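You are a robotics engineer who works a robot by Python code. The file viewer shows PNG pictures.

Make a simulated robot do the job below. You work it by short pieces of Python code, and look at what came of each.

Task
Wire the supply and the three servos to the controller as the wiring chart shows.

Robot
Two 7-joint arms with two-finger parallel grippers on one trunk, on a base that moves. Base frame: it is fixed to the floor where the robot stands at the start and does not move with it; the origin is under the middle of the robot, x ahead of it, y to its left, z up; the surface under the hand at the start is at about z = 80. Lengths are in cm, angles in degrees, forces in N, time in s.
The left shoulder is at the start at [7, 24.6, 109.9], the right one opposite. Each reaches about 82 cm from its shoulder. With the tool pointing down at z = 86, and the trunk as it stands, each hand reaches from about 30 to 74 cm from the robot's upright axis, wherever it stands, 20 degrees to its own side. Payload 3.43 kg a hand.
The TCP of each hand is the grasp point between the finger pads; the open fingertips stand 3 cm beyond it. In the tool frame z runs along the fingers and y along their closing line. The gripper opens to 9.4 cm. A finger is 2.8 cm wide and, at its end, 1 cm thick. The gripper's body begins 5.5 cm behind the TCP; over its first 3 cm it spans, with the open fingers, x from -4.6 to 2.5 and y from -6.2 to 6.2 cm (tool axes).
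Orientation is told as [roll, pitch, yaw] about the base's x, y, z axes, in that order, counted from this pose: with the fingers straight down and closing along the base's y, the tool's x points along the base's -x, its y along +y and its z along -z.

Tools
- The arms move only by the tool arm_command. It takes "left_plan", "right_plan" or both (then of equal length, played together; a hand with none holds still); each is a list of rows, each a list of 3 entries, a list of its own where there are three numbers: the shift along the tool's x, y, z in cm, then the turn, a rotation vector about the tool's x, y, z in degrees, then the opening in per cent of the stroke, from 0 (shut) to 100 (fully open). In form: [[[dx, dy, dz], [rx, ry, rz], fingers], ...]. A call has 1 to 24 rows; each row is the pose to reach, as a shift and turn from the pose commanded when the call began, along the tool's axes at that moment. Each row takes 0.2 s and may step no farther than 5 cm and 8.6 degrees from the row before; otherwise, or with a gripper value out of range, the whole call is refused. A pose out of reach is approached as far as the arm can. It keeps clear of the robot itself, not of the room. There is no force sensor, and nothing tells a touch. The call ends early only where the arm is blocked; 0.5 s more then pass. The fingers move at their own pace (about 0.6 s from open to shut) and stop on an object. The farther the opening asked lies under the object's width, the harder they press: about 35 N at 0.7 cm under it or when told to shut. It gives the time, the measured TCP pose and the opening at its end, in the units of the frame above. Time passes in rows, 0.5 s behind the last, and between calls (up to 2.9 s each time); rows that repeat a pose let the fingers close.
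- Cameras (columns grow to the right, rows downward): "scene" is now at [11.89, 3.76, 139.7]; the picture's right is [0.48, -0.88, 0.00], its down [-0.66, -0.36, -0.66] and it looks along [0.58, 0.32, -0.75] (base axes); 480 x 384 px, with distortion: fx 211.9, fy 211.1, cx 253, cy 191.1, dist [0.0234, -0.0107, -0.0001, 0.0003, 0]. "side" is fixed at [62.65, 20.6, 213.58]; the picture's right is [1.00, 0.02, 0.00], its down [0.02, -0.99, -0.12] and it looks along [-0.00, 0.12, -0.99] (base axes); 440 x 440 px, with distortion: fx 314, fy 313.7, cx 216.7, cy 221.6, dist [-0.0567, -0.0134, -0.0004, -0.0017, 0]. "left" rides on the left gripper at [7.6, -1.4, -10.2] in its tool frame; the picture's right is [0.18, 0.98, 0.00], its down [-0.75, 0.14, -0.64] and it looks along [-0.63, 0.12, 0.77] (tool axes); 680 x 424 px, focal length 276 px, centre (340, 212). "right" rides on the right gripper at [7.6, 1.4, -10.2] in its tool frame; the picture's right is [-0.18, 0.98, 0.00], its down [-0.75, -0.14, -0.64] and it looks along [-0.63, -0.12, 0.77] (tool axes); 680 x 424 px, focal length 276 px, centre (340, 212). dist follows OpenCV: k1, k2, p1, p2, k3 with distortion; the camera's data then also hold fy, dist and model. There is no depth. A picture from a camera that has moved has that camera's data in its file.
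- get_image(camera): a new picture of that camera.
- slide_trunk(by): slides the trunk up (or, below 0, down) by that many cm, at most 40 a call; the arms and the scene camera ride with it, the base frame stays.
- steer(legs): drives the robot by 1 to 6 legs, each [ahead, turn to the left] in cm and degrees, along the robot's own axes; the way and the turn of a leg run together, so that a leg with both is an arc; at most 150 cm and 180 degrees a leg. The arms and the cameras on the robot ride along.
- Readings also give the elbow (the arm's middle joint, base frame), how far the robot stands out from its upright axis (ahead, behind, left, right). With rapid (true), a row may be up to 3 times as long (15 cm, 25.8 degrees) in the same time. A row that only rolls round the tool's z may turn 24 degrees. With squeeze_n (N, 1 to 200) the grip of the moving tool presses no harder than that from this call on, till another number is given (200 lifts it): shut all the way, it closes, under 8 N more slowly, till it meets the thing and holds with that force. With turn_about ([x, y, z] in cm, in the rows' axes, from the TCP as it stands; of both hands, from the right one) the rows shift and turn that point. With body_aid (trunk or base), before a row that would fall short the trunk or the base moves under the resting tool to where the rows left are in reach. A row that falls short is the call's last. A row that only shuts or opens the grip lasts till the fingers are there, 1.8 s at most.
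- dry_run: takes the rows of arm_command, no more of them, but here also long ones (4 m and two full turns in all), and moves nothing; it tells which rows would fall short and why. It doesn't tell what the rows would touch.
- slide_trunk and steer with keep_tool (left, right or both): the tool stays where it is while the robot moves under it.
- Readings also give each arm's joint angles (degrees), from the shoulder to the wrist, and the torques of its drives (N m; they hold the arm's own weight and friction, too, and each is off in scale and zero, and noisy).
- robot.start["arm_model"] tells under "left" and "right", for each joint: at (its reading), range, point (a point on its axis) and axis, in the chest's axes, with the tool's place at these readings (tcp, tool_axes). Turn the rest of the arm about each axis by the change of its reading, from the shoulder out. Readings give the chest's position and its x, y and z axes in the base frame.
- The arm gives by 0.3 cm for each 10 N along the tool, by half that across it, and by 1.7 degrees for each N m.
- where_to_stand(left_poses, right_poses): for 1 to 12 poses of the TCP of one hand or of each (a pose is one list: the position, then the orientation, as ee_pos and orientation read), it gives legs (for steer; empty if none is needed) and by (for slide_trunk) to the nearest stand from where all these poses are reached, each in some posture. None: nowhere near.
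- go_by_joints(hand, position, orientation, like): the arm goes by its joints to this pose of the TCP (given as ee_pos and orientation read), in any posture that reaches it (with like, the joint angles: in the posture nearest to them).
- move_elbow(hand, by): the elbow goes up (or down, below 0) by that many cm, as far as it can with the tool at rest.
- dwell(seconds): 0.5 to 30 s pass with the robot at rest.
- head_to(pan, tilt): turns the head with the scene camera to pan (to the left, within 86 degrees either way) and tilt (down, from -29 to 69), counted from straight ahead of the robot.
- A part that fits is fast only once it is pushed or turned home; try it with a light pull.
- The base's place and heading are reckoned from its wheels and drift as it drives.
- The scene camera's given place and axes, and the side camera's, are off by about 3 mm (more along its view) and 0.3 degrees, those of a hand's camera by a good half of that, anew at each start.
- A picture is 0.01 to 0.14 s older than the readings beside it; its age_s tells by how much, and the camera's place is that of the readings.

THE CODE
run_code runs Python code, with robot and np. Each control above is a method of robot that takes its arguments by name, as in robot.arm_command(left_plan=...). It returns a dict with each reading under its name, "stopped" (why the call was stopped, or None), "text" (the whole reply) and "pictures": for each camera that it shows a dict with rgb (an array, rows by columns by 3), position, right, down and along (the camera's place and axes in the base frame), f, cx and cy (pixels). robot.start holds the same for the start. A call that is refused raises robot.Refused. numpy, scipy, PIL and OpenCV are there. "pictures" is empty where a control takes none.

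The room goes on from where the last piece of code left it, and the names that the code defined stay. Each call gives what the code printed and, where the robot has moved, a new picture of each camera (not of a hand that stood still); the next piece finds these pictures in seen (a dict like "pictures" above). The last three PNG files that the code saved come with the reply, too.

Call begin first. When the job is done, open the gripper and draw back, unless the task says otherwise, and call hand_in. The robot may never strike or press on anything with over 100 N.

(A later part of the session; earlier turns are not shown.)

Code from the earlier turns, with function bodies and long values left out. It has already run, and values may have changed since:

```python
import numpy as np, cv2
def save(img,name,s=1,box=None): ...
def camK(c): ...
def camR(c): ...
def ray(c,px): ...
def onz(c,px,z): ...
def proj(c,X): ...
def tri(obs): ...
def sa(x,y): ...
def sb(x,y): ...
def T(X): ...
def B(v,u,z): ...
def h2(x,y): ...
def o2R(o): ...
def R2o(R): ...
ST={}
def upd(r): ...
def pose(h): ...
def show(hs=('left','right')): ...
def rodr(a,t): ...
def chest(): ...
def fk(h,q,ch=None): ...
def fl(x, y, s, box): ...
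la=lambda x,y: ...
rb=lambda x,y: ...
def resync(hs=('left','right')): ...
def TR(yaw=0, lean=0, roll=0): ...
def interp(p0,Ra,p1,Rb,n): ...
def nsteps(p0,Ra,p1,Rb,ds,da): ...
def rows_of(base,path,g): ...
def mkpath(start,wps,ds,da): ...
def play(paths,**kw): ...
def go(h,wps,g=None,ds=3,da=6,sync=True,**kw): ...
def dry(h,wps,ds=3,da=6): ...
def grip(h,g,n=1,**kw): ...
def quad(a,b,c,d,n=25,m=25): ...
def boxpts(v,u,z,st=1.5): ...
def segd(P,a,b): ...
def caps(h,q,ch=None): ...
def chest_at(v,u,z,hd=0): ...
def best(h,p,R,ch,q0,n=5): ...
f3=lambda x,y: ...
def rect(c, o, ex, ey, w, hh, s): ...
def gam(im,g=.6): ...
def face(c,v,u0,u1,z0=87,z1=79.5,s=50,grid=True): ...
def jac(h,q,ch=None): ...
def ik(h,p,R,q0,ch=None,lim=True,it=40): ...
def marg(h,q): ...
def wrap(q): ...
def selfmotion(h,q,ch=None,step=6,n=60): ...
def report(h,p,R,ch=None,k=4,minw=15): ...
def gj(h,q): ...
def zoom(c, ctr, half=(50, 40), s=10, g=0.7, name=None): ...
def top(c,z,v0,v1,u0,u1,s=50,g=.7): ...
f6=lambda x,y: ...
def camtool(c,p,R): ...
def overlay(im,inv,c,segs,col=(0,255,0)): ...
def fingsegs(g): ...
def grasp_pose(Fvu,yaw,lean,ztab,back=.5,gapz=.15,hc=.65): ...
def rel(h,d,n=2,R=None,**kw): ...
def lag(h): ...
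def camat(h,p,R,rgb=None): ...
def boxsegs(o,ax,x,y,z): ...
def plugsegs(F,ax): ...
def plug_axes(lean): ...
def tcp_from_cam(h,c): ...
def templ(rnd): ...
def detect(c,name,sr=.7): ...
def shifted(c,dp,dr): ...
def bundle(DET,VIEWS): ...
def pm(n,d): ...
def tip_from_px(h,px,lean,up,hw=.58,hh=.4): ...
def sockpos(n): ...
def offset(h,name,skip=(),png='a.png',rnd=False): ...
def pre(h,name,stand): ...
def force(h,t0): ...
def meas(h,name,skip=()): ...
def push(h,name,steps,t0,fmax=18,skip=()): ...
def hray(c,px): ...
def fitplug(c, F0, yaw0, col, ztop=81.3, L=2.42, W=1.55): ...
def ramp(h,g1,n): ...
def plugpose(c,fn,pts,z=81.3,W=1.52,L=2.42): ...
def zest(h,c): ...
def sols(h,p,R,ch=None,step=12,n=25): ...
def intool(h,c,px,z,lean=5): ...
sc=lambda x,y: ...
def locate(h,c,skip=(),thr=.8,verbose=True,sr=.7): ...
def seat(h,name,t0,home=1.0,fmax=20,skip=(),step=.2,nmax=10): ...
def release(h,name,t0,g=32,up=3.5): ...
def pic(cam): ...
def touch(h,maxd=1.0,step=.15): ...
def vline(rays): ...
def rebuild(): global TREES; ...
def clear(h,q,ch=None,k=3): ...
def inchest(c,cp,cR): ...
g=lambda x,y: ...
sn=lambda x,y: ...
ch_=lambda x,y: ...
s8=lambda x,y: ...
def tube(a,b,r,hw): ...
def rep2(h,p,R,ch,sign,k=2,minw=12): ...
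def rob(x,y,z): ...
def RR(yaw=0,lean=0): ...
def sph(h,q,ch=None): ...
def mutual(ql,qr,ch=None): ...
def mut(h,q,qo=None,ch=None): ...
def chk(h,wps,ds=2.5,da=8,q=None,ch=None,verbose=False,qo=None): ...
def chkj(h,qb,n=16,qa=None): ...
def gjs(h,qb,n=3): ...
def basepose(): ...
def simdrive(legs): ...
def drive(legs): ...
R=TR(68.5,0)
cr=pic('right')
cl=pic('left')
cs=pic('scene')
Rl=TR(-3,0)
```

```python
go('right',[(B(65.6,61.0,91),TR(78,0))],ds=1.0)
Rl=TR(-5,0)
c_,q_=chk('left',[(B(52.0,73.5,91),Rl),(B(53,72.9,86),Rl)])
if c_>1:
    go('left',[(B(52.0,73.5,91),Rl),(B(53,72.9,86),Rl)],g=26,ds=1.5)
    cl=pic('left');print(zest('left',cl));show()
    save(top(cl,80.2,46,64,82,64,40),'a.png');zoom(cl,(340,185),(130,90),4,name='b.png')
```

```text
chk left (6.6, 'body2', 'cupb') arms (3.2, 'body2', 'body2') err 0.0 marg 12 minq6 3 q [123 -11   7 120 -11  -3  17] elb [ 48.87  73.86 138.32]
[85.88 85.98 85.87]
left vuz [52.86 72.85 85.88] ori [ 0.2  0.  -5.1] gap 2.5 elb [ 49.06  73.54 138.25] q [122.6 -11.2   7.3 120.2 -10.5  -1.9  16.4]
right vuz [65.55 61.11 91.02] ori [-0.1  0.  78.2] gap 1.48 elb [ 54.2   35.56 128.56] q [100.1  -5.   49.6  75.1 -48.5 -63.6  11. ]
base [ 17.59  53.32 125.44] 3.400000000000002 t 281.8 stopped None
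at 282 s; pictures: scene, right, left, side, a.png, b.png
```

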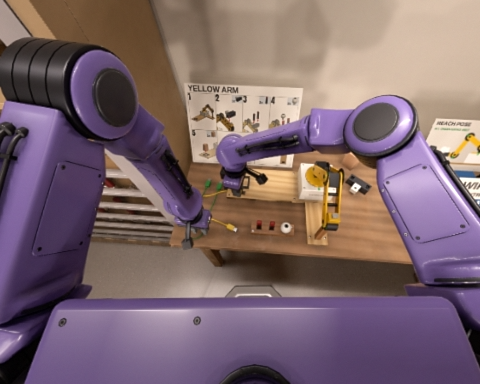

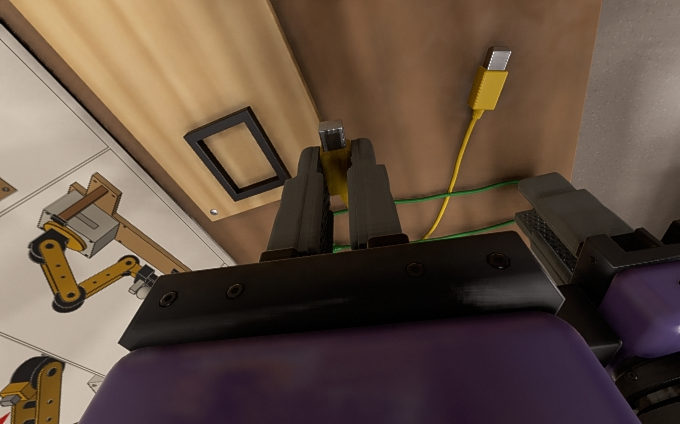

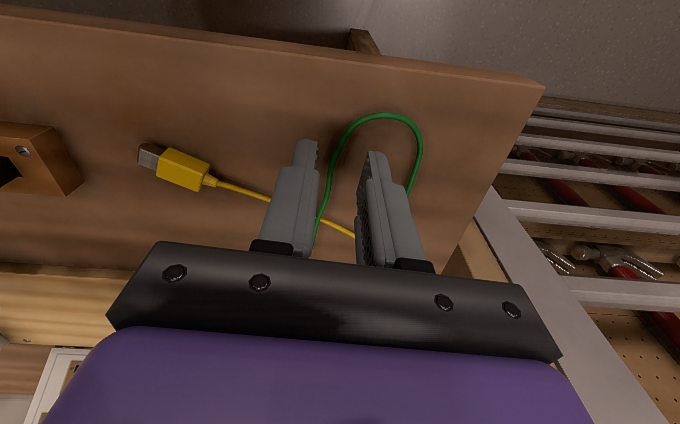

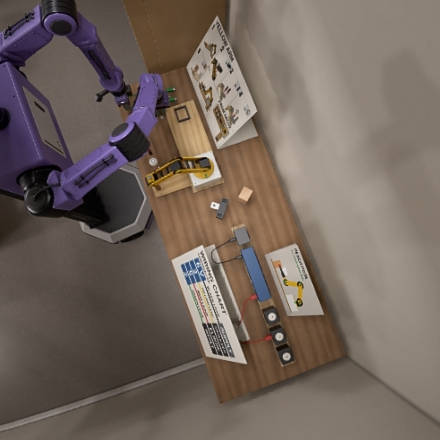

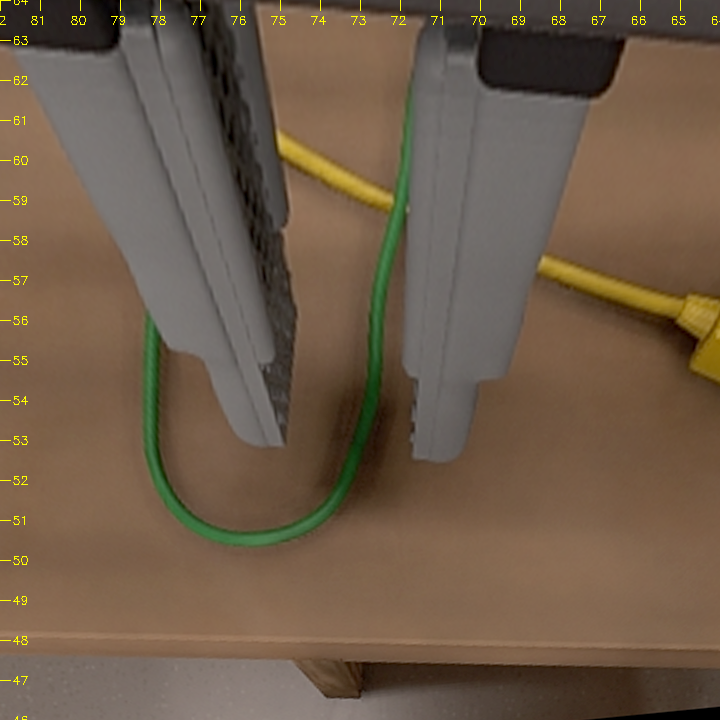

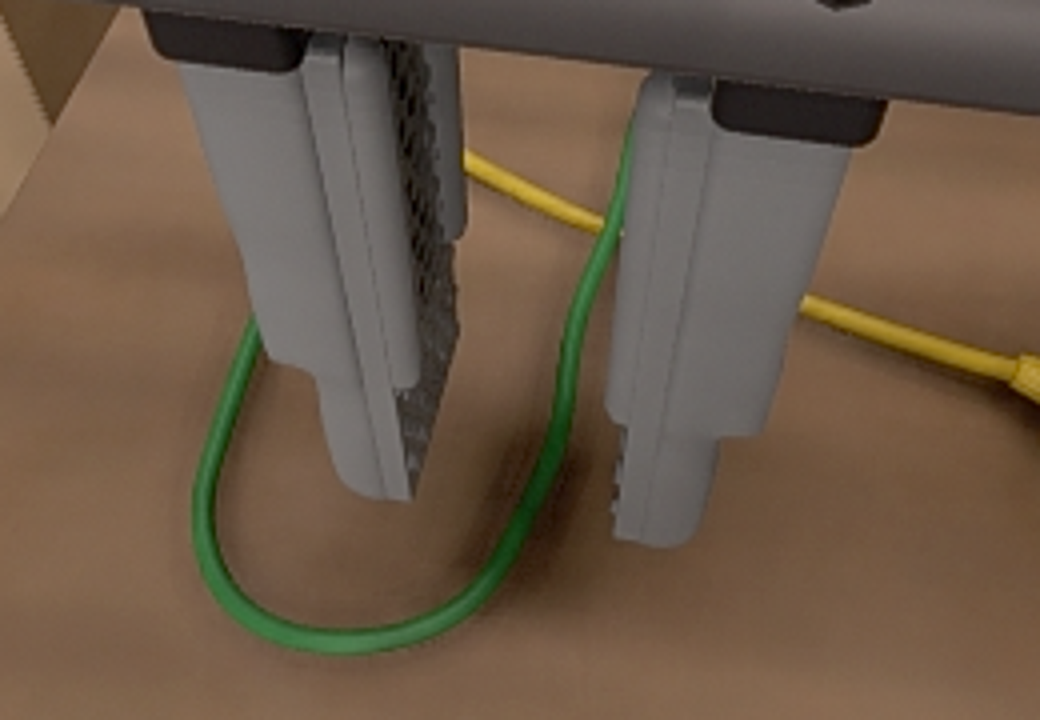

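```python
Rl=TR(-7,0)
go('left',[(B(53.8,72.8,83.6),Rl)],ds=.8,sync=False)
cl=pic('left');print(zest('left',cl))
z=zest('left',cl).mean();rel('left',(0,0,83.1-z),n=2);cl=pic('left');print(zest('left',cl))
ramp('left',8,4);grip('left',0,2)
cl=pic('left');print(zest('left',cl));show();zoom(cl,(340,185),(130,90),4,name='b.png')
```

```text
[83.5  83.52 83.5 ]
[83.12 83.14 83.07]
[83.02 83.17 83.07]
left vuz [53.64 72.88 83.02] ori [ 0.2  0.2 -7. ] gap 0.25 elb [ 50.39  73.31 135.76] q [116.6 -11.8   6.  114.8 -11.5  -1.5  15.1]
right vuz [65.53 61.11 91.03] ori [-0.1  0.  78.2] gap 1.48 elb [ 54.2   35.56 128.56] q [100.1  -5.   49.6  75.1 -48.5 -63.6  11. ]
base [ 17.59  53.32 125.43] 3.400000000000002 t 285.6 stopped None
at 286 s; pictures: scene, left, side, b.png
```

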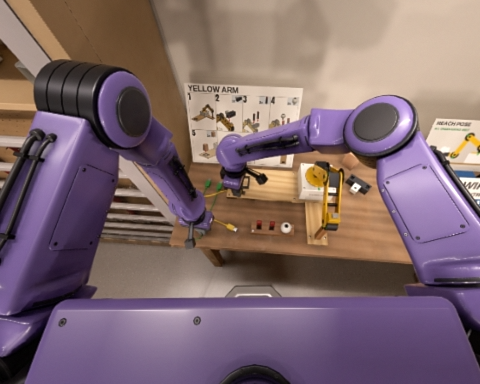

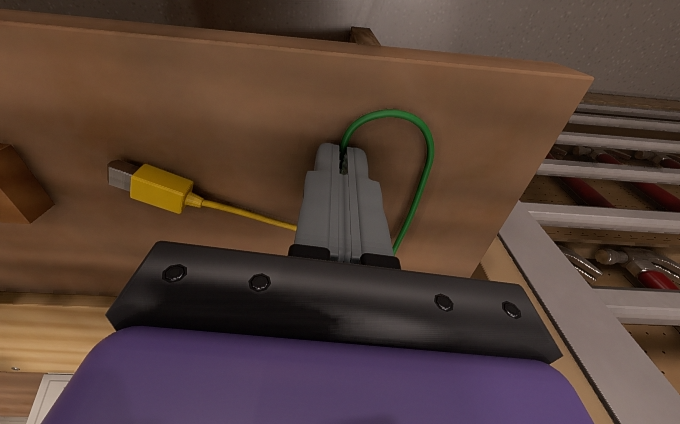

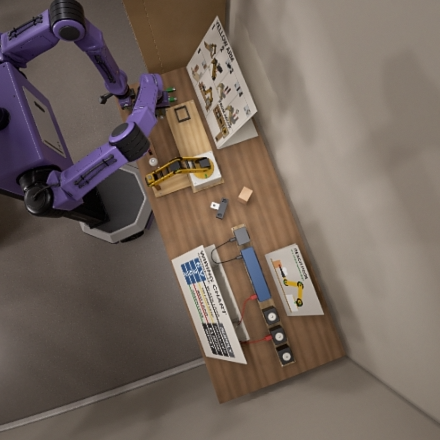

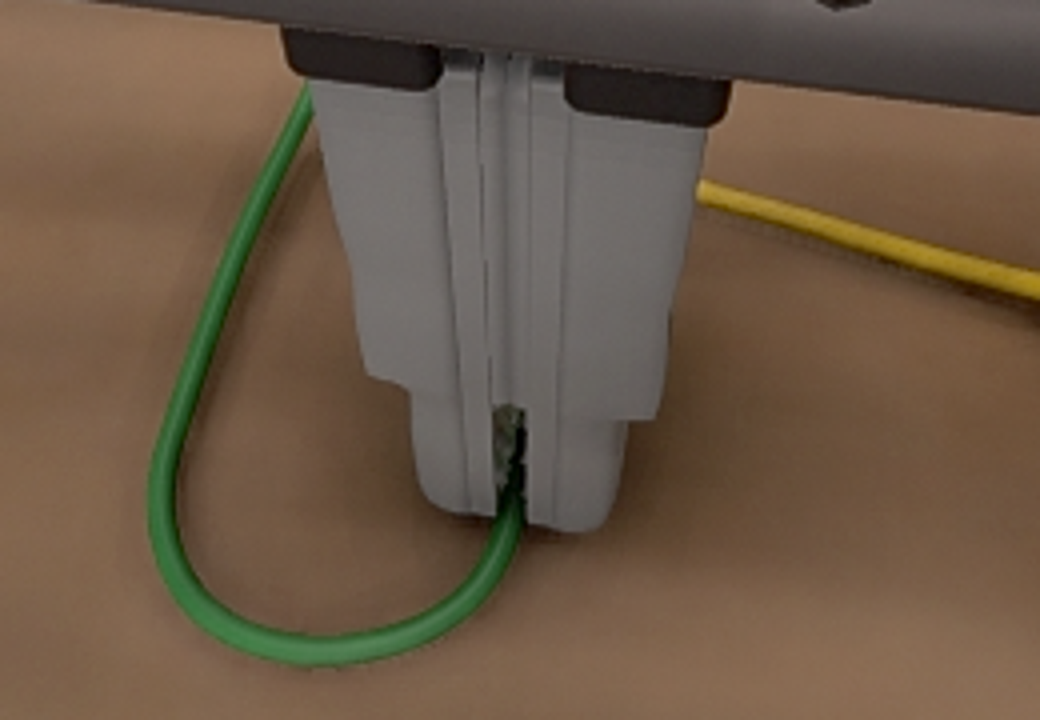

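```python
go('left',[(B(53.3,72.9,83.6),Rl),(B(48.7,73.2,83.6),Rl)],ds=.7)
show();cs=pic('scene');cl=pic('left');cr=pic('right')
save(np.hstack([gam(cl['rgb'][::-1,::-1].copy(),.7),gam(cr['rgb'][::-1,::-1].copy(),.7)]),'a.png',1.3)
save(cs['rgb'],'b.png',7,(160,150,280,260))
```

```text
left vuz [48.79 73.11 83.69] ori [-0.3  0.  -7. ] gap 0.25 elb [ 49.52  72.55 136.48] q [118.4 -13.7   6.2 124.3 -12.7   8.   13.3]
right vuz [65.53 61.1  91.03] ori [-0.1  0.  78.2] gap 1.48 elb [ 54.2   35.56 128.56] q [100.1  -5.   49.6  75.1 -48.5 -63.6  11. ]
base [ 17.59  53.32 125.43] 3.400000000000002 t 287.6 stopped None
at 288 s; pictures: scene, left, side, a.png, b.png
```

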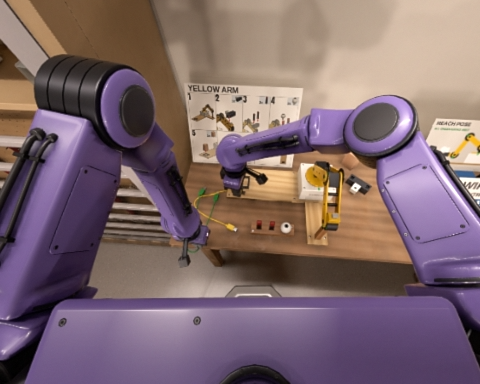

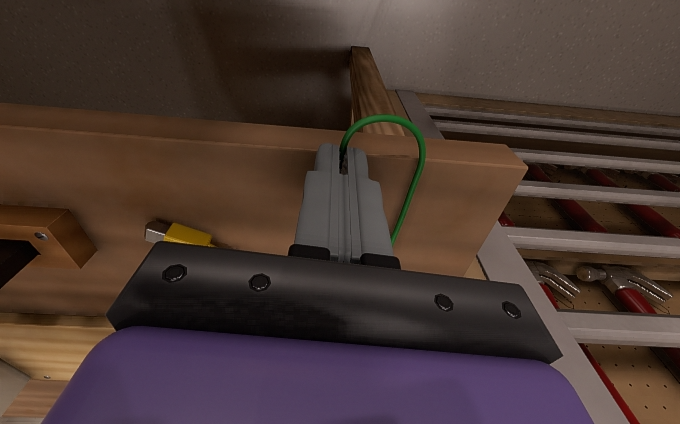

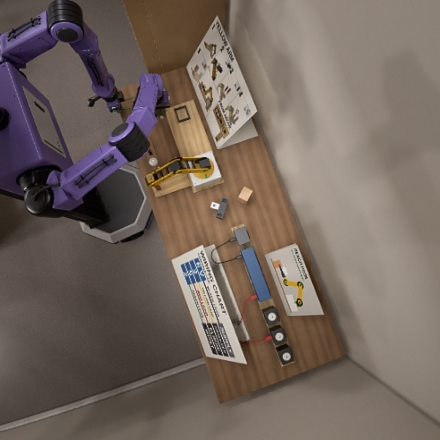

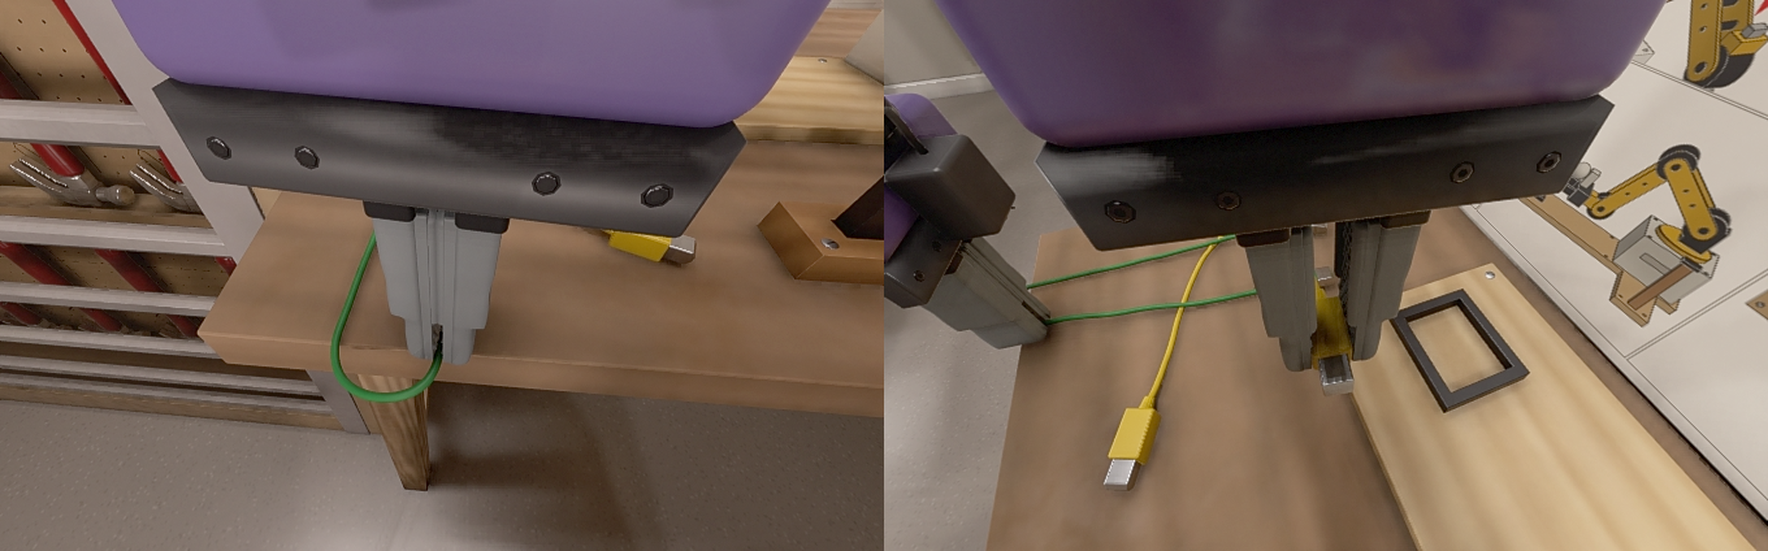

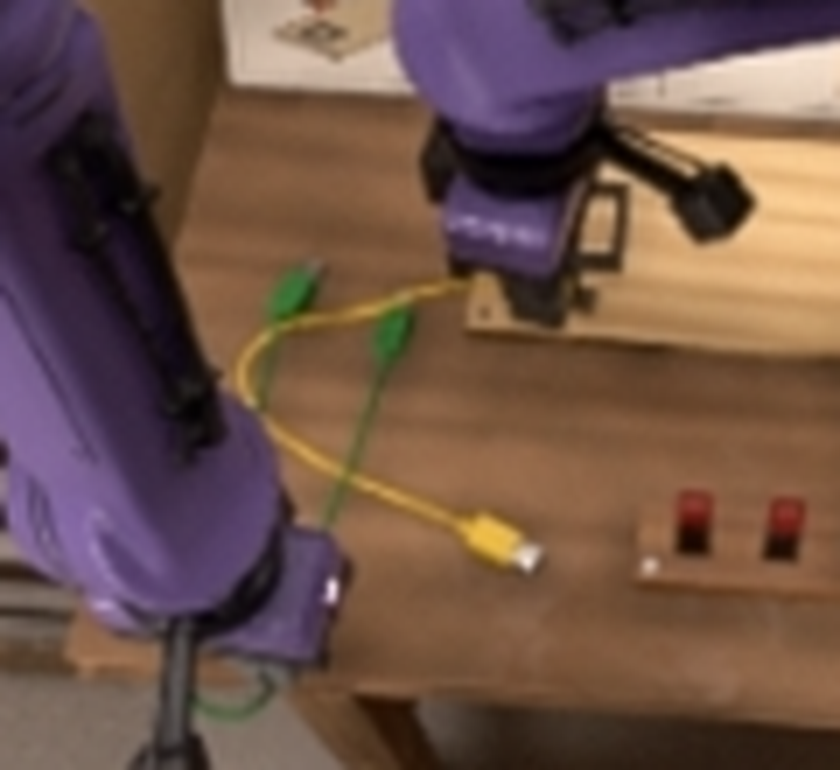

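```python
rel('left',(0,0,-.4),n=1);ramp('left',22,4)
Rv=TR(-7,-6)
c_,q_=chk('left',[(B(48.8,73.1,88),Rl),(B(53,75.5,92),Rv)])
if c_>1:
    go('left',[(B(48.8,73.1,88),Rl),(B(53,75.5,92),Rv)],ds=1.5)
    cl=pic('left');show(['left'])
    save(top(cl,80.4,44,76,84,60,32),'a.png')
```

```text
chk left (5.2, 'body2', 'cupb') arms (4.6, 'body2', 'body2') err 0.0 marg 10 minq6 2 q [136  -6   6 131 -15   2  12] elb [ 45.43  76.13 144.01]
left vuz [53.07 75.65 91.87] ori [ 0.1 -5.7 -7. ] gap 2.09 elb [ 45.52  76.03 143.96] q [135.7  -6.    5.8 130.7 -14.2   1.4  11.4]
base [ 17.59  53.32 125.43] 3.400000000000002 t 291.5 stopped None
at 292 s; pictures: scene, left, side, a.png
```

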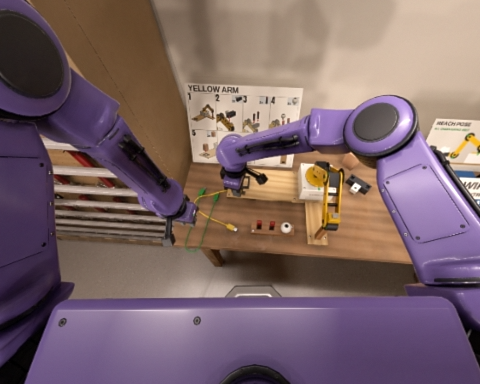

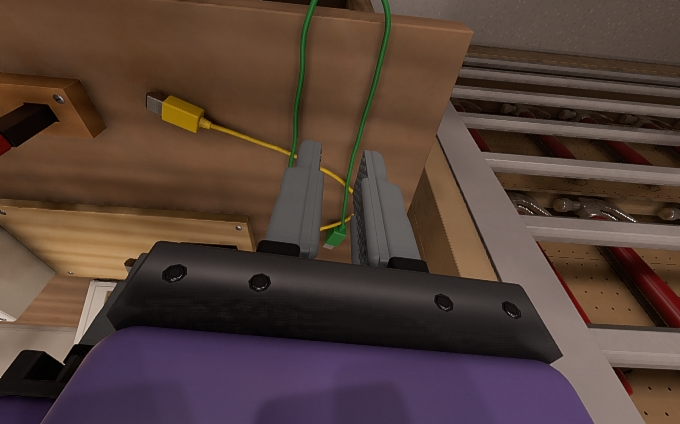

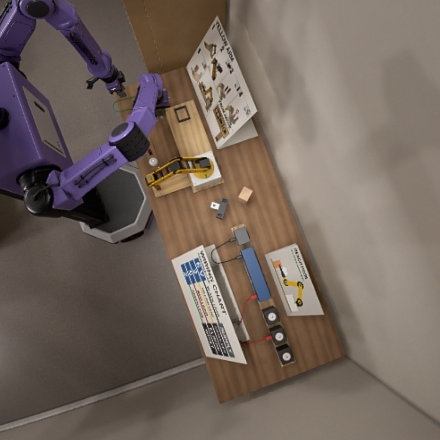

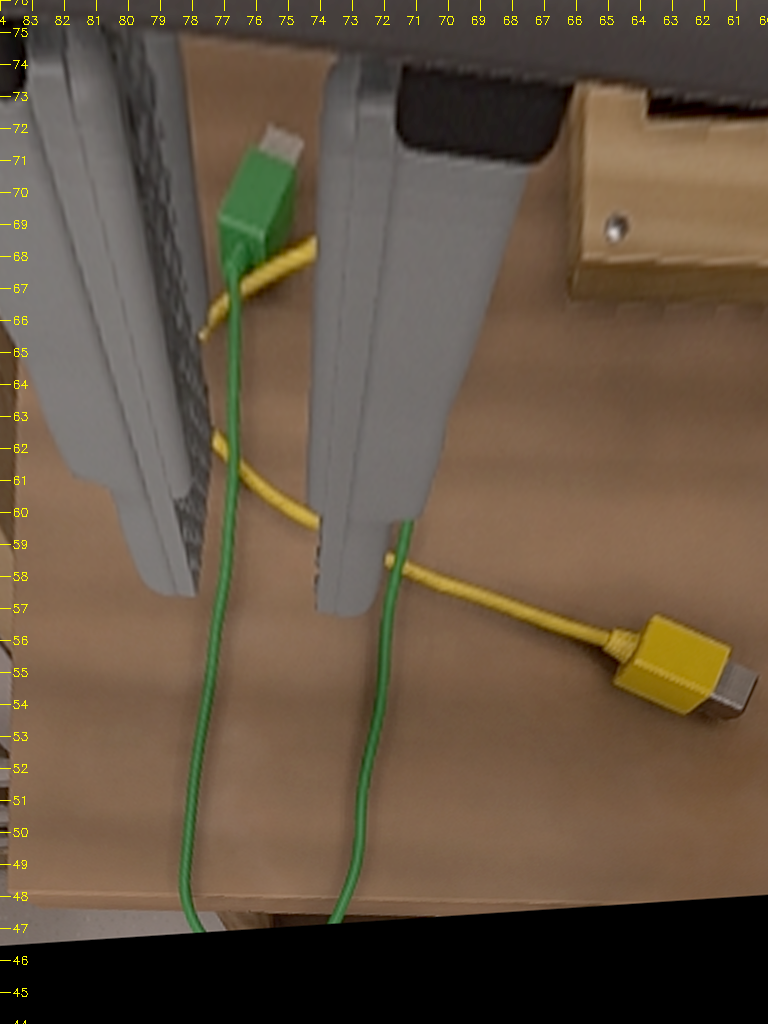

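```python
Rl=TR(-8,0)
c_,q_=chk('left',[(B(53.5,72.8,88),Rl),(B(54.5,72.2,83.1),Rl),(B(49.4,72.8,83.6),Rl)])
if c_>1:
    go('left',[(B(53.5,72.8,88),Rl),(B(54.5,72.2,85),Rl),(B(54.5,72.2,83.7),Rl)],ds=1.2)
    cl=pic('left');z=zest('left',cl);print(z);zoom(cl,(340,185),(130,90),4,name='b.png');show(['left'])
```

```text
chk left (5.7, 'body2', 'cupb') arms (2.5, 'body2', 'body2') err 0.0 marg 9 minq6 0 q [118 -14   6 123 -12   6  13] elb [ 49.47  72.17 136.18]
[83.75 83.84 83.73]
left vuz [54.63 71.97 83.75] ori [ 0.1 -0.4 -8.5] gap 2.09 elb [ 50.01  73.23 135.91] q [117.8 -12.4   6.9 114.1 -10.6  -3.1  14.6]
base [ 17.59  53.32 125.43] 3.400000000000002 t 294.0 stopped None
at 294 s; pictures: scene, left, side, b.png
```

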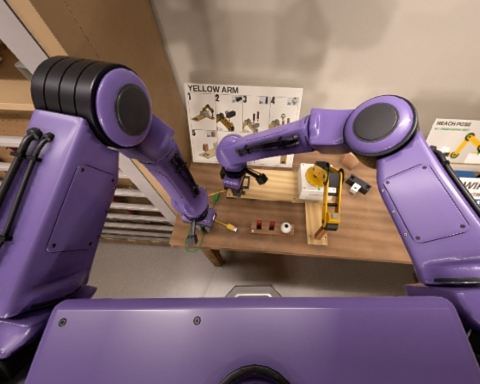

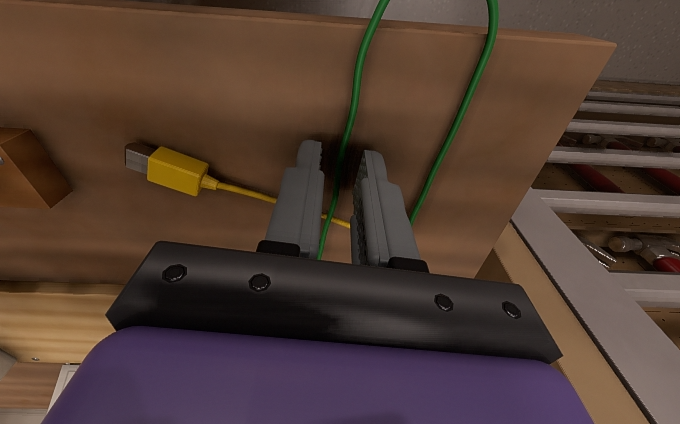

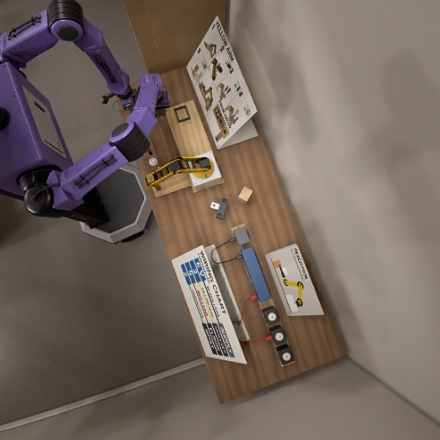

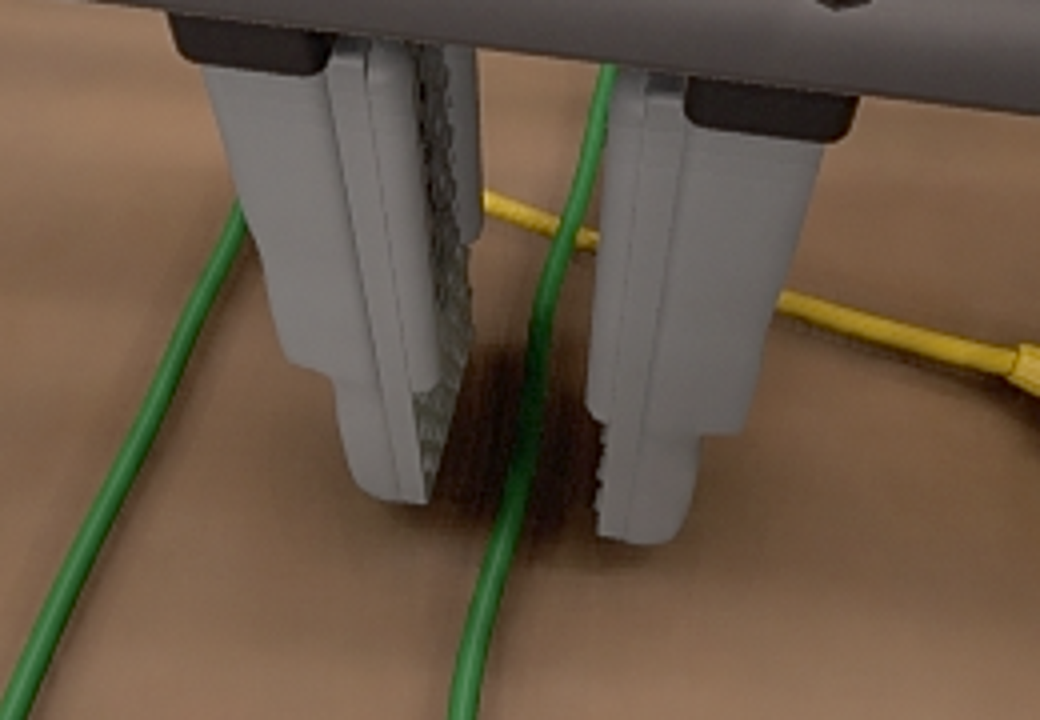

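```python
rel('left',(0,0,83.12-z.mean()),n=2)
ramp('left',8,3);grip('left',0,2);print(ST['left_finger_gap'])
go('left',[(B(54.2,72.1,83.5),Rl),(B(49.6,72.5,83.5),Rl)],ds=.7)
show();cs=pic('scene');cl=pic('left');cr=pic('right')
save(np.hstack([gam(cl['rgb'][::-1,::-1].copy(),.7),gam(cr['rgb'][::-1,::-1].copy(),.7)]),'a.png',1.3)
save(cs['rgb'],'b.png',7,(160,150,280,260))
```

```text
0.23
left vuz [49.55 72.38 83.45] ori [ 0.1  0.1 -8.4] gap 0.22 elb [ 49.72  71.83 136.1 ] q [118.  -14.9   6.7 122.2 -11.5   5.9  13.1]
right vuz [65.52 61.11 91.04] ori [-0.1  0.  78.2] gap 1.48 elb [ 54.2   35.56 128.56] q [100.1  -5.   49.6  75.1 -48.5 -63.6  11. ]
base [ 17.59  53.32 125.43] 3.400000000000002 t 298.2 stopped None
at 298 s; pictures: scene, left, side, a.png, b.png
```

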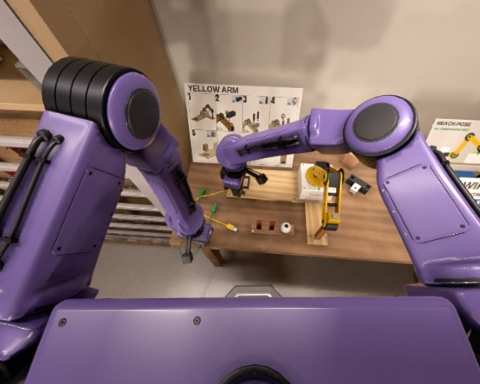

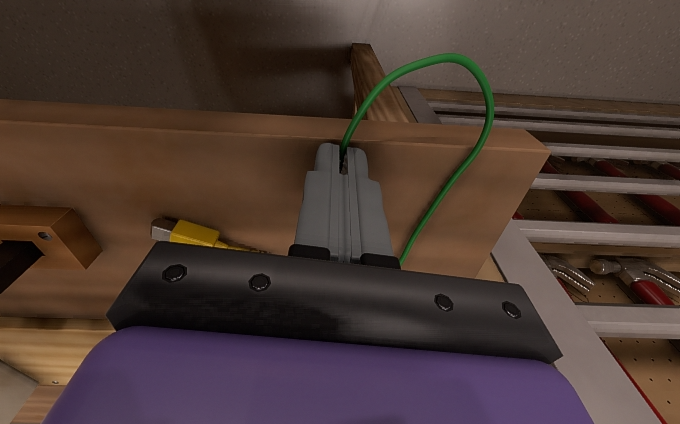

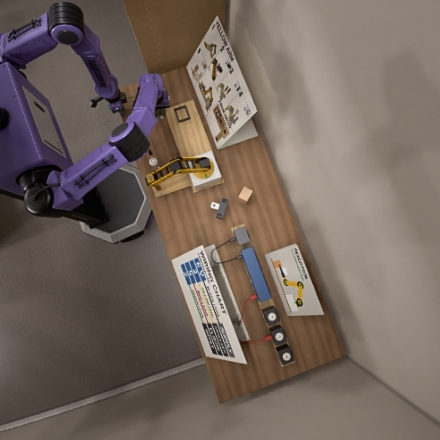

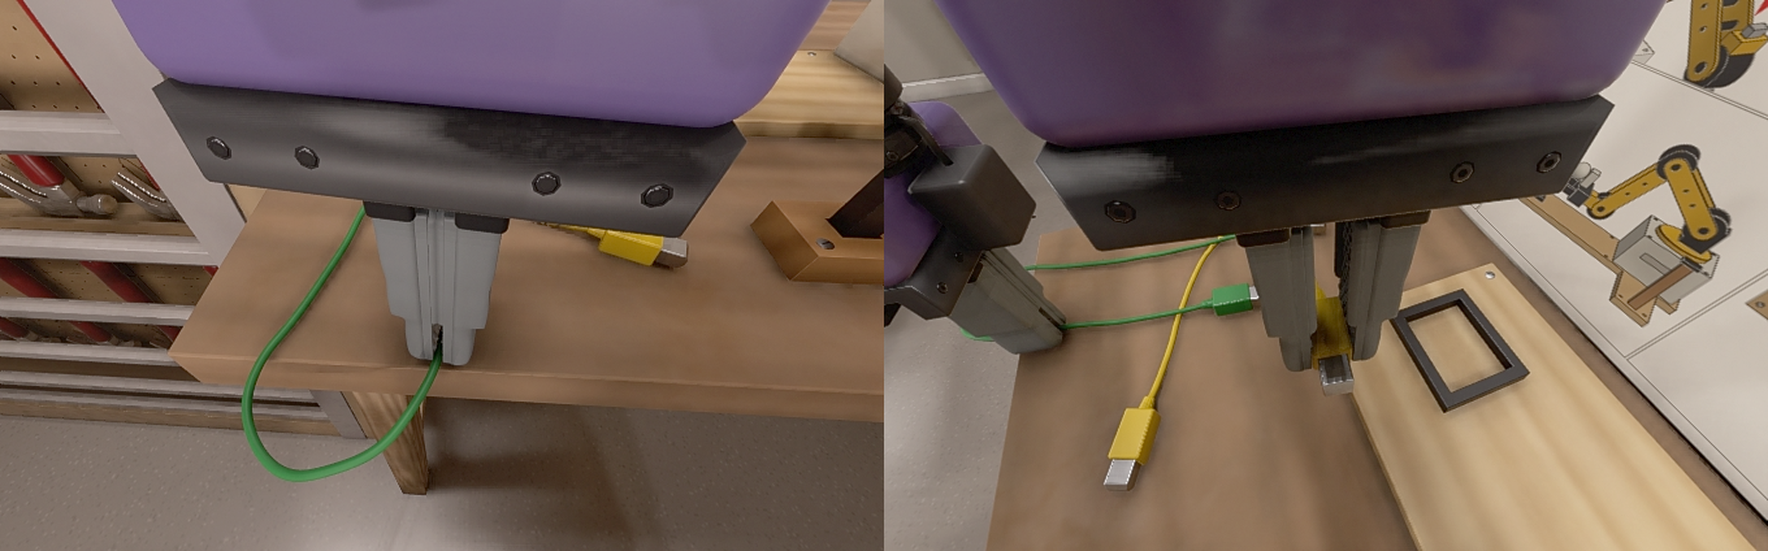

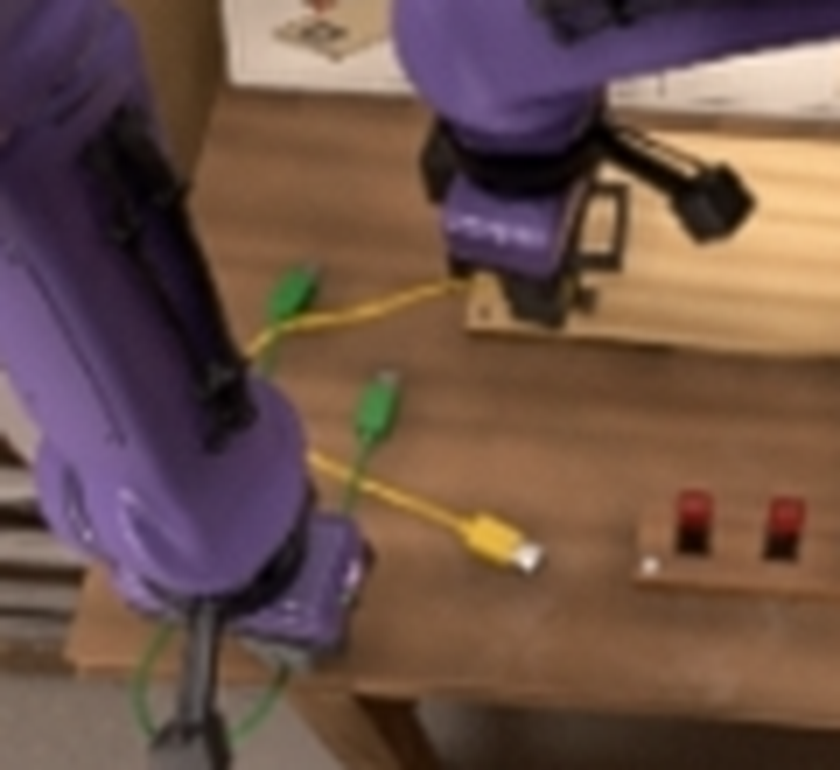

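```python
R=TR(76,0)
w=[(B(64.3,61.3,86),R),(B(63.8,61.5,83.3),R)]
c_,q_=chk('right',w)
if c_>1:
    go('right',w,ds=1.0)
    cs=pic('scene');cr=pic('right');print(zest('right',cr));show(['right'])
    save(gam(cr['rgb'][::-1,::-1].copy(),.7),'a.png',1.5)
    save(cs['rgb'],'b.png',7,(160,150,280,260))
```

```text
chk right (4.8, 'cam', 'tray') arms (3.8, 'body2', 'body2') err 0.0 marg 13 minq6 57 q [ 90 -10  45  68 -54 -57  12] elb [ 53.69  37.52 123.51]
[83.26 83.16 83.2 ]
right vuz [63.79 61.56 83.26] ori [ 0.3 -0.4 75.6] gap 1.48 elb [ 53.83  37.29 123.62] q [ 89.9  -9.4  44.8  68.5 -54.5 -56.4  12.7]
base [ 17.59  53.32 125.68] 3.400000000000002 t 300.5 stopped None
at 300 s; pictures: scene, right, side, a.png, b.png
```

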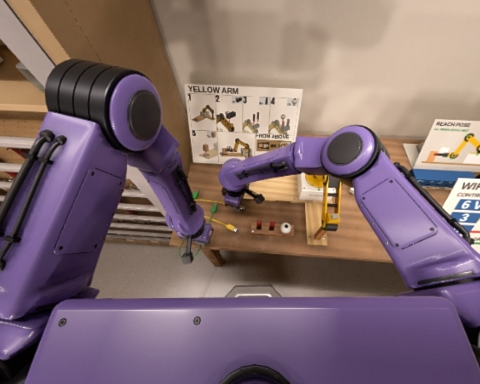

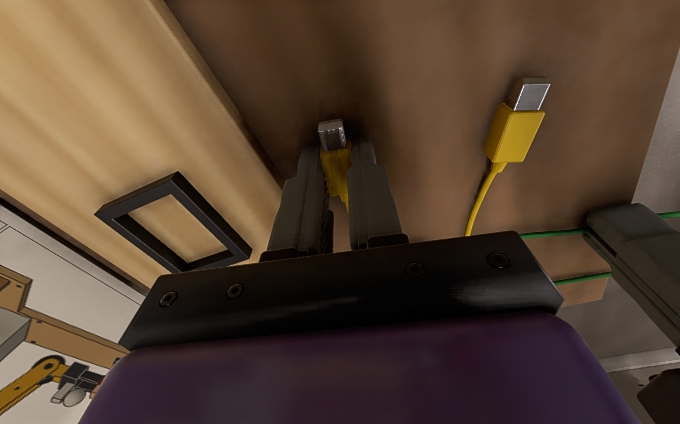

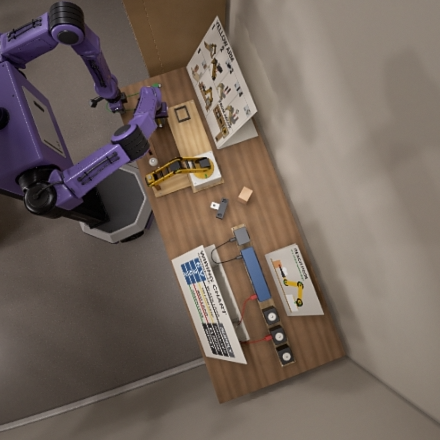

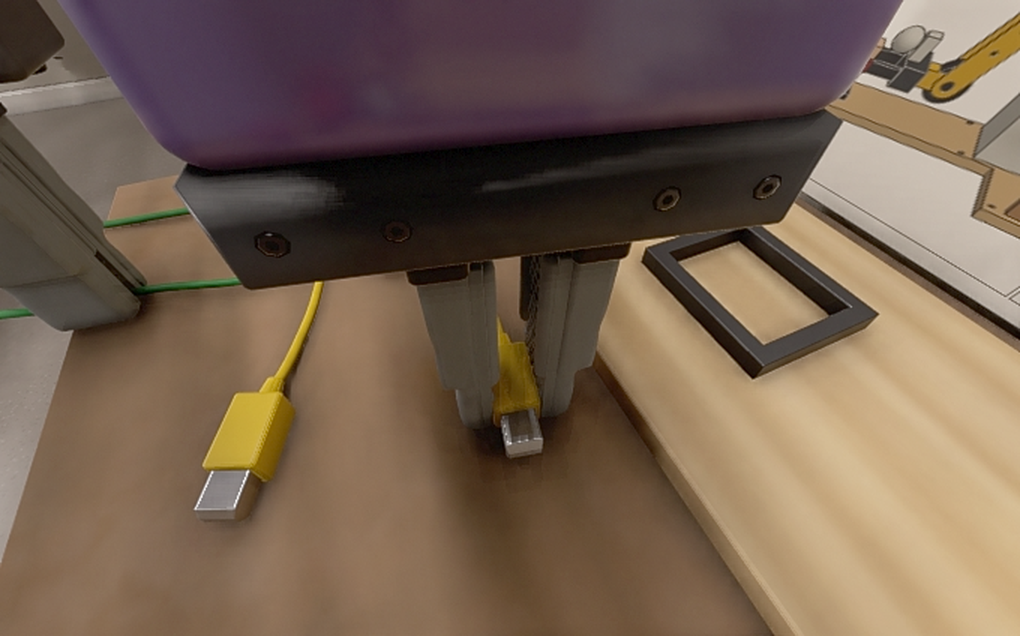

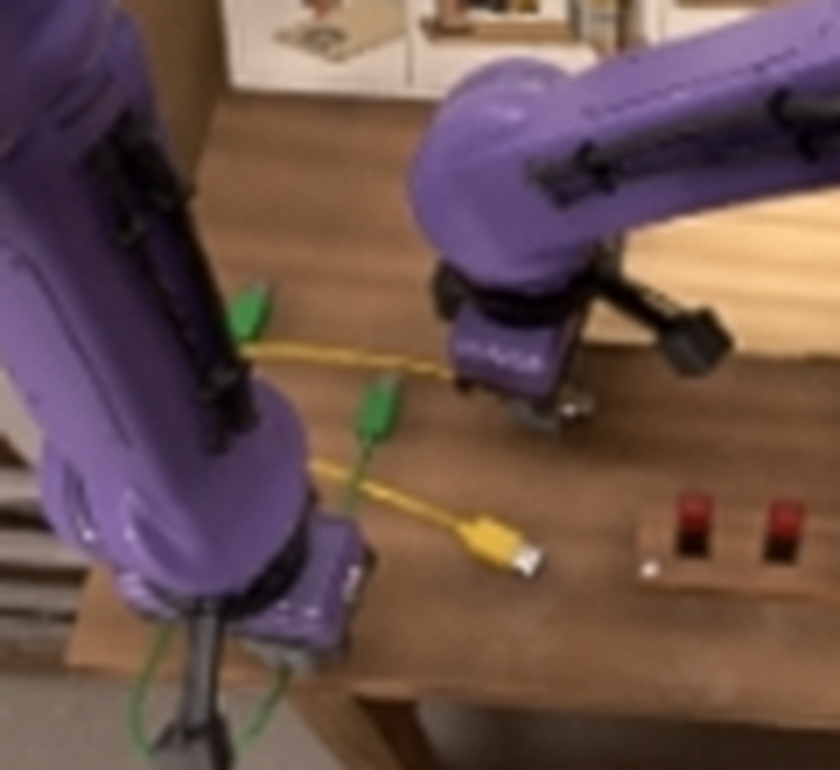

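```python
rel('left',(0,0,-.3),n=1);ramp('left',16,3);ramp('left',40,3)
Rv=TR(0,-6)
w=[(B(49.5,72.4,88),Rl),(B(52,76.5,93),Rv)]
c_,q_=chk('left',w)
if c_>1:
    go('left',w,g=70,ds=1.5)
    cl=pic('left');show(['left'])
    save(top(cl,80.4,44,76,86,58,32),'a.png')
```

```text
chk left (5.6, 'body2', 'cupb') arms (3.8, 'body2', 'body2') err 0.0 marg 9 minq6 2 q [138  -6   5 134 -11   3  14] elb [ 44.81  76.39 145.07]
left vuz [52.02 76.54 93.09] ori [-0.2 -5.8  0. ] gap 6.58 elb [ 45.08  76.61 145.28] q [138.   -4.7   4.6 133.8 -11.1   2.3  13.2]
base [ 17.59  53.32 125.68] 3.400000000000002 t 305.5 stopped None
at 306 s; pictures: scene, left, side, a.png
```

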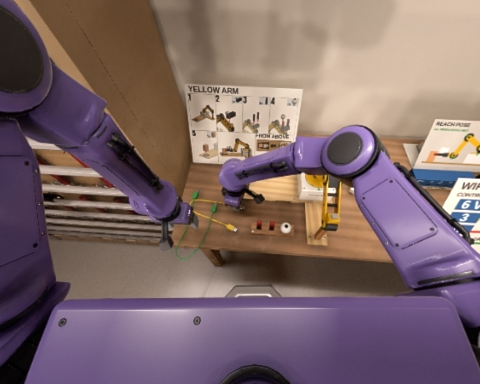

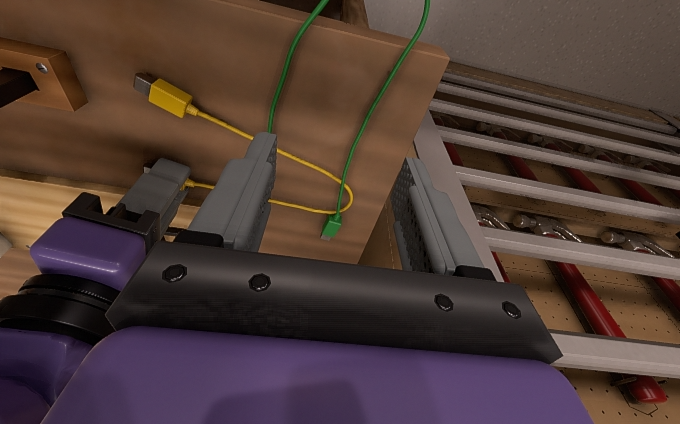

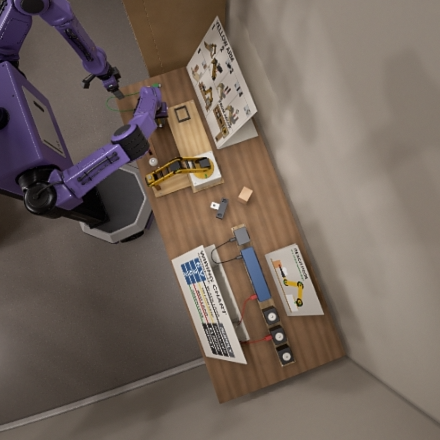

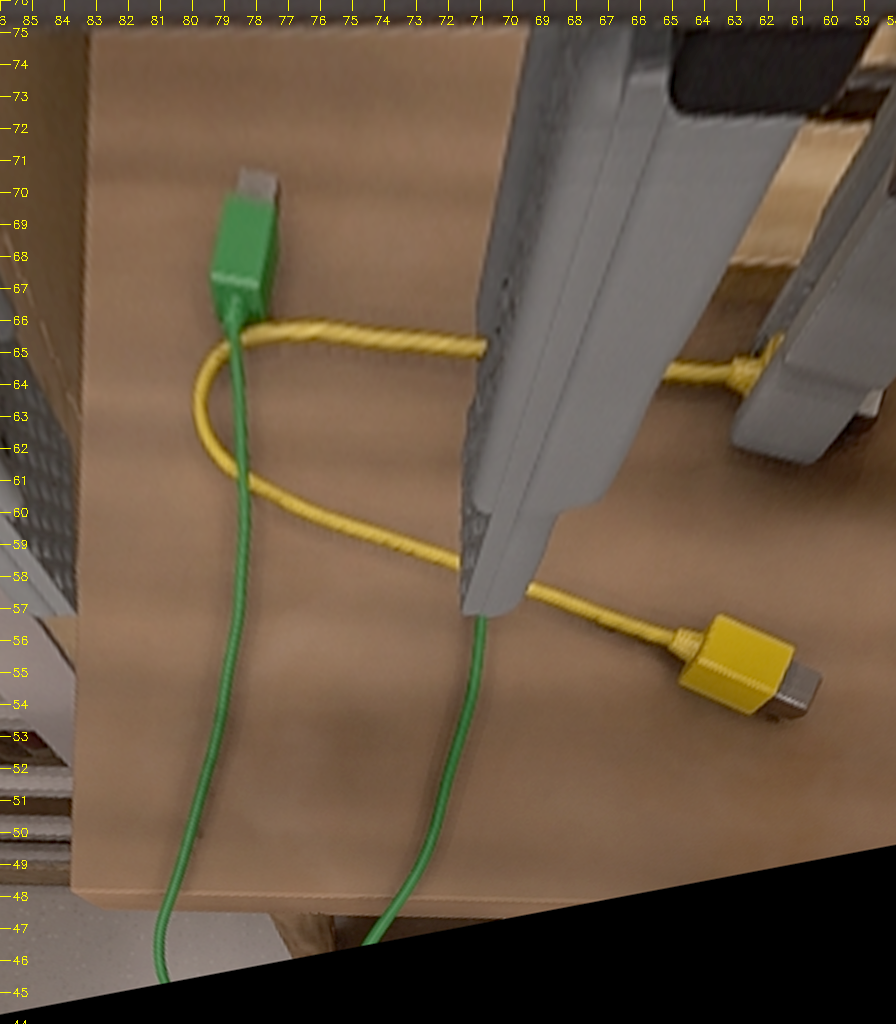

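```python
ramp('right',28,5)
w=[(B(63.8,61.5,90),TR(76,0)),(B(60,58,98),TR(40,0))]
c_,q_=chk('right',w)
if c_>1:
    go('right',w,ds=1.5);show()
    cl=pic('left');save(top(cl,80.4,44,76,86,56,30),'a.png')
    qr=np.array(ST['right_joint angles']);ql=np.array(ST['left_joint angles'])
    print('left to gL');c_,q1=chk('left',[(B(62,74,92),TR(0,8)),(B(68,75,86),TR(0,8)),(B(68,75,83.3),TR(0,8))],verbose=True)
    print('right to gR');c_,q2=chk('right',[(B(60,68,92),TR(-5,5)),(B(61.6,70.6,83.2),TR(-5,5))],verbose=True)
```

```text
chk right (6.1, 'body1', 'tray') arms (4.4, 'body2', 'body2') err 0.0 marg 15 minq6 55 q [120  -2  46  98 -41 -55  52] elb [ 51.83  33.46 138.41]
left vuz [52.01 76.49 93.14] ori [-0.2 -5.8  0. ] gap 6.58 elb [ 44.59  76.66 145.13] q [138.4  -4.7   4.7 134.  -11.    2.   13.3]
right vuz [59.93 57.89 98.07] ori [ 0.1  0.  40. ] gap 2.61 elb [ 51.98  33.63 138.29] q [120.4  -1.7  45.9  98.3 -41.3 -55.2  51.8]
base [ 17.59  53.32 125.65] 3.400000000000002 t 310.0 stopped None
left to gL
[54.01 75.99 92.91] [136  -4   6 128  -9  -6  15] [ 45.26  77.07 144.55] (4.0, 'body2', 'cupb')
[56.01 75.49 92.68] [134  -3   6 122  -7 -14  17] [ 45.96  77.44 143.7 ] (3.0, 'body2', 'cupb')
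[58.   75.   92.46] [132  -3   7 115  -5 -22  19] [ 46.76  77.73 142.66] (2.9, 'body2', 'cupb')
[60.   74.5  92.23] [129  -2   8 109  -3 -30  21] [ 47.6   77.92 141.42] (3.5, 'body2', 'cupb')
[62. 74. 92.] [125  -2   9 101   0 -38  22] [ 48.48  78.01 139.98] (4.0, 'fore1', 'cupb')
[63.5  74.25 90.5 ] [121  -2   8  96   0 -39  22] [ 49.41  78.14 138.17] (3.3, 'fore1', 'cupb')
[65.  74.5 89. ] [117  -2   8  91   0 -41  22] [ 50.23  78.27 136.28] (2.6, 'fore1', 'cupb')
[66.5  74.75 87.5 ] [113  -2   8  85   0 -42  22] [ 50.93  78.4  134.29] (2.1, 'fore1', 'cupb')
[68. 75. 86.] [109  -2   8  79   1 -45  22] [ 51.5   78.52 132.18] (1.7, 'fore1', 'cupb')
[68.   75.   84.65] [106  -2   8  77   1 -44  21] [ 51.74  78.45 131.01] (1.7, 'fore1', 'cupb')
[68.  75.  83.3] [104  -2   7  75   0 -43  21] [ 51.94  78.39 129.8 ] (1.8, 'fore1', 'cupb')
chk left (1.7, 'fore1', 'cupb') arms (3.9, 'body1', 'body2') err 0.0 marg 16 minq6 6 q [104  -2   7  75   0 -43  21] elb [ 51.94  78.39 129.8 ]
right to gR
[59.95 59.57 97.06] [119  -5  45  94 -38 -55  58] [ 51.76  35.3  137.6 ] (14.3, 'body1', 'tray')
[59.96 61.26 96.05] [117  -9  44  90 -35 -55  63] [ 51.68  37.16 136.6 ] (13.5, 'body1', 'tray')
[59.97 62.94 95.03] [115 -13  44  85 -32 -56  69] [ 51.52  38.92 135.46] (12.7, 'body1', 'tray')
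[59.98 64.63 94.02] [113 -16  43  80 -28 -57  75] [ 51.28  40.57 134.2 ] (12.0, 'body1', 'tray')
[59.99 66.31 93.01] [110 -20  41  75 -25 -58  81] [ 50.95  42.12 132.81] (11.5, 'body2', 'cupb')
[60. 68. 92.] [104 -20  44  69 -29 -62  91] [ 51.44  42.34 130.21] (10.0, 'body1', 'cupb')
[60.4  68.65 89.8 ] [100 -22  43  64 -29 -62  90] [ 51.26  43.21 128.  ] (9.3, 'body1', 'cupb')
[60.8 69.3 87.6] [ 93 -22  45  58 -35 -65  91] [ 51.27  43.36 124.89] (8.6, 'body1', 'cupb')
[61.2  69.95 85.4 ] [ 85 -22  49  50 -42 -69  92] [ 50.85  43.48 121.36] (8.0, 'body1', 'cupb')
[61.6 70.6 83.2] [ 74 -22  58  41 -54 -75  92] [ 49.6   43.73 117.19] (7.4, 'body1', 'cupb')
chk right (7.4, 'body1', 'cupb') arms (-3.3, 'body2', 'cam') err 0.0 marg 1 minq6 55 q [ 74 -22  58  41 -54 -75  92] elb [ 49.6   43.73 117.19]
at 310 s; pictures: scene, right, side, a.png
```

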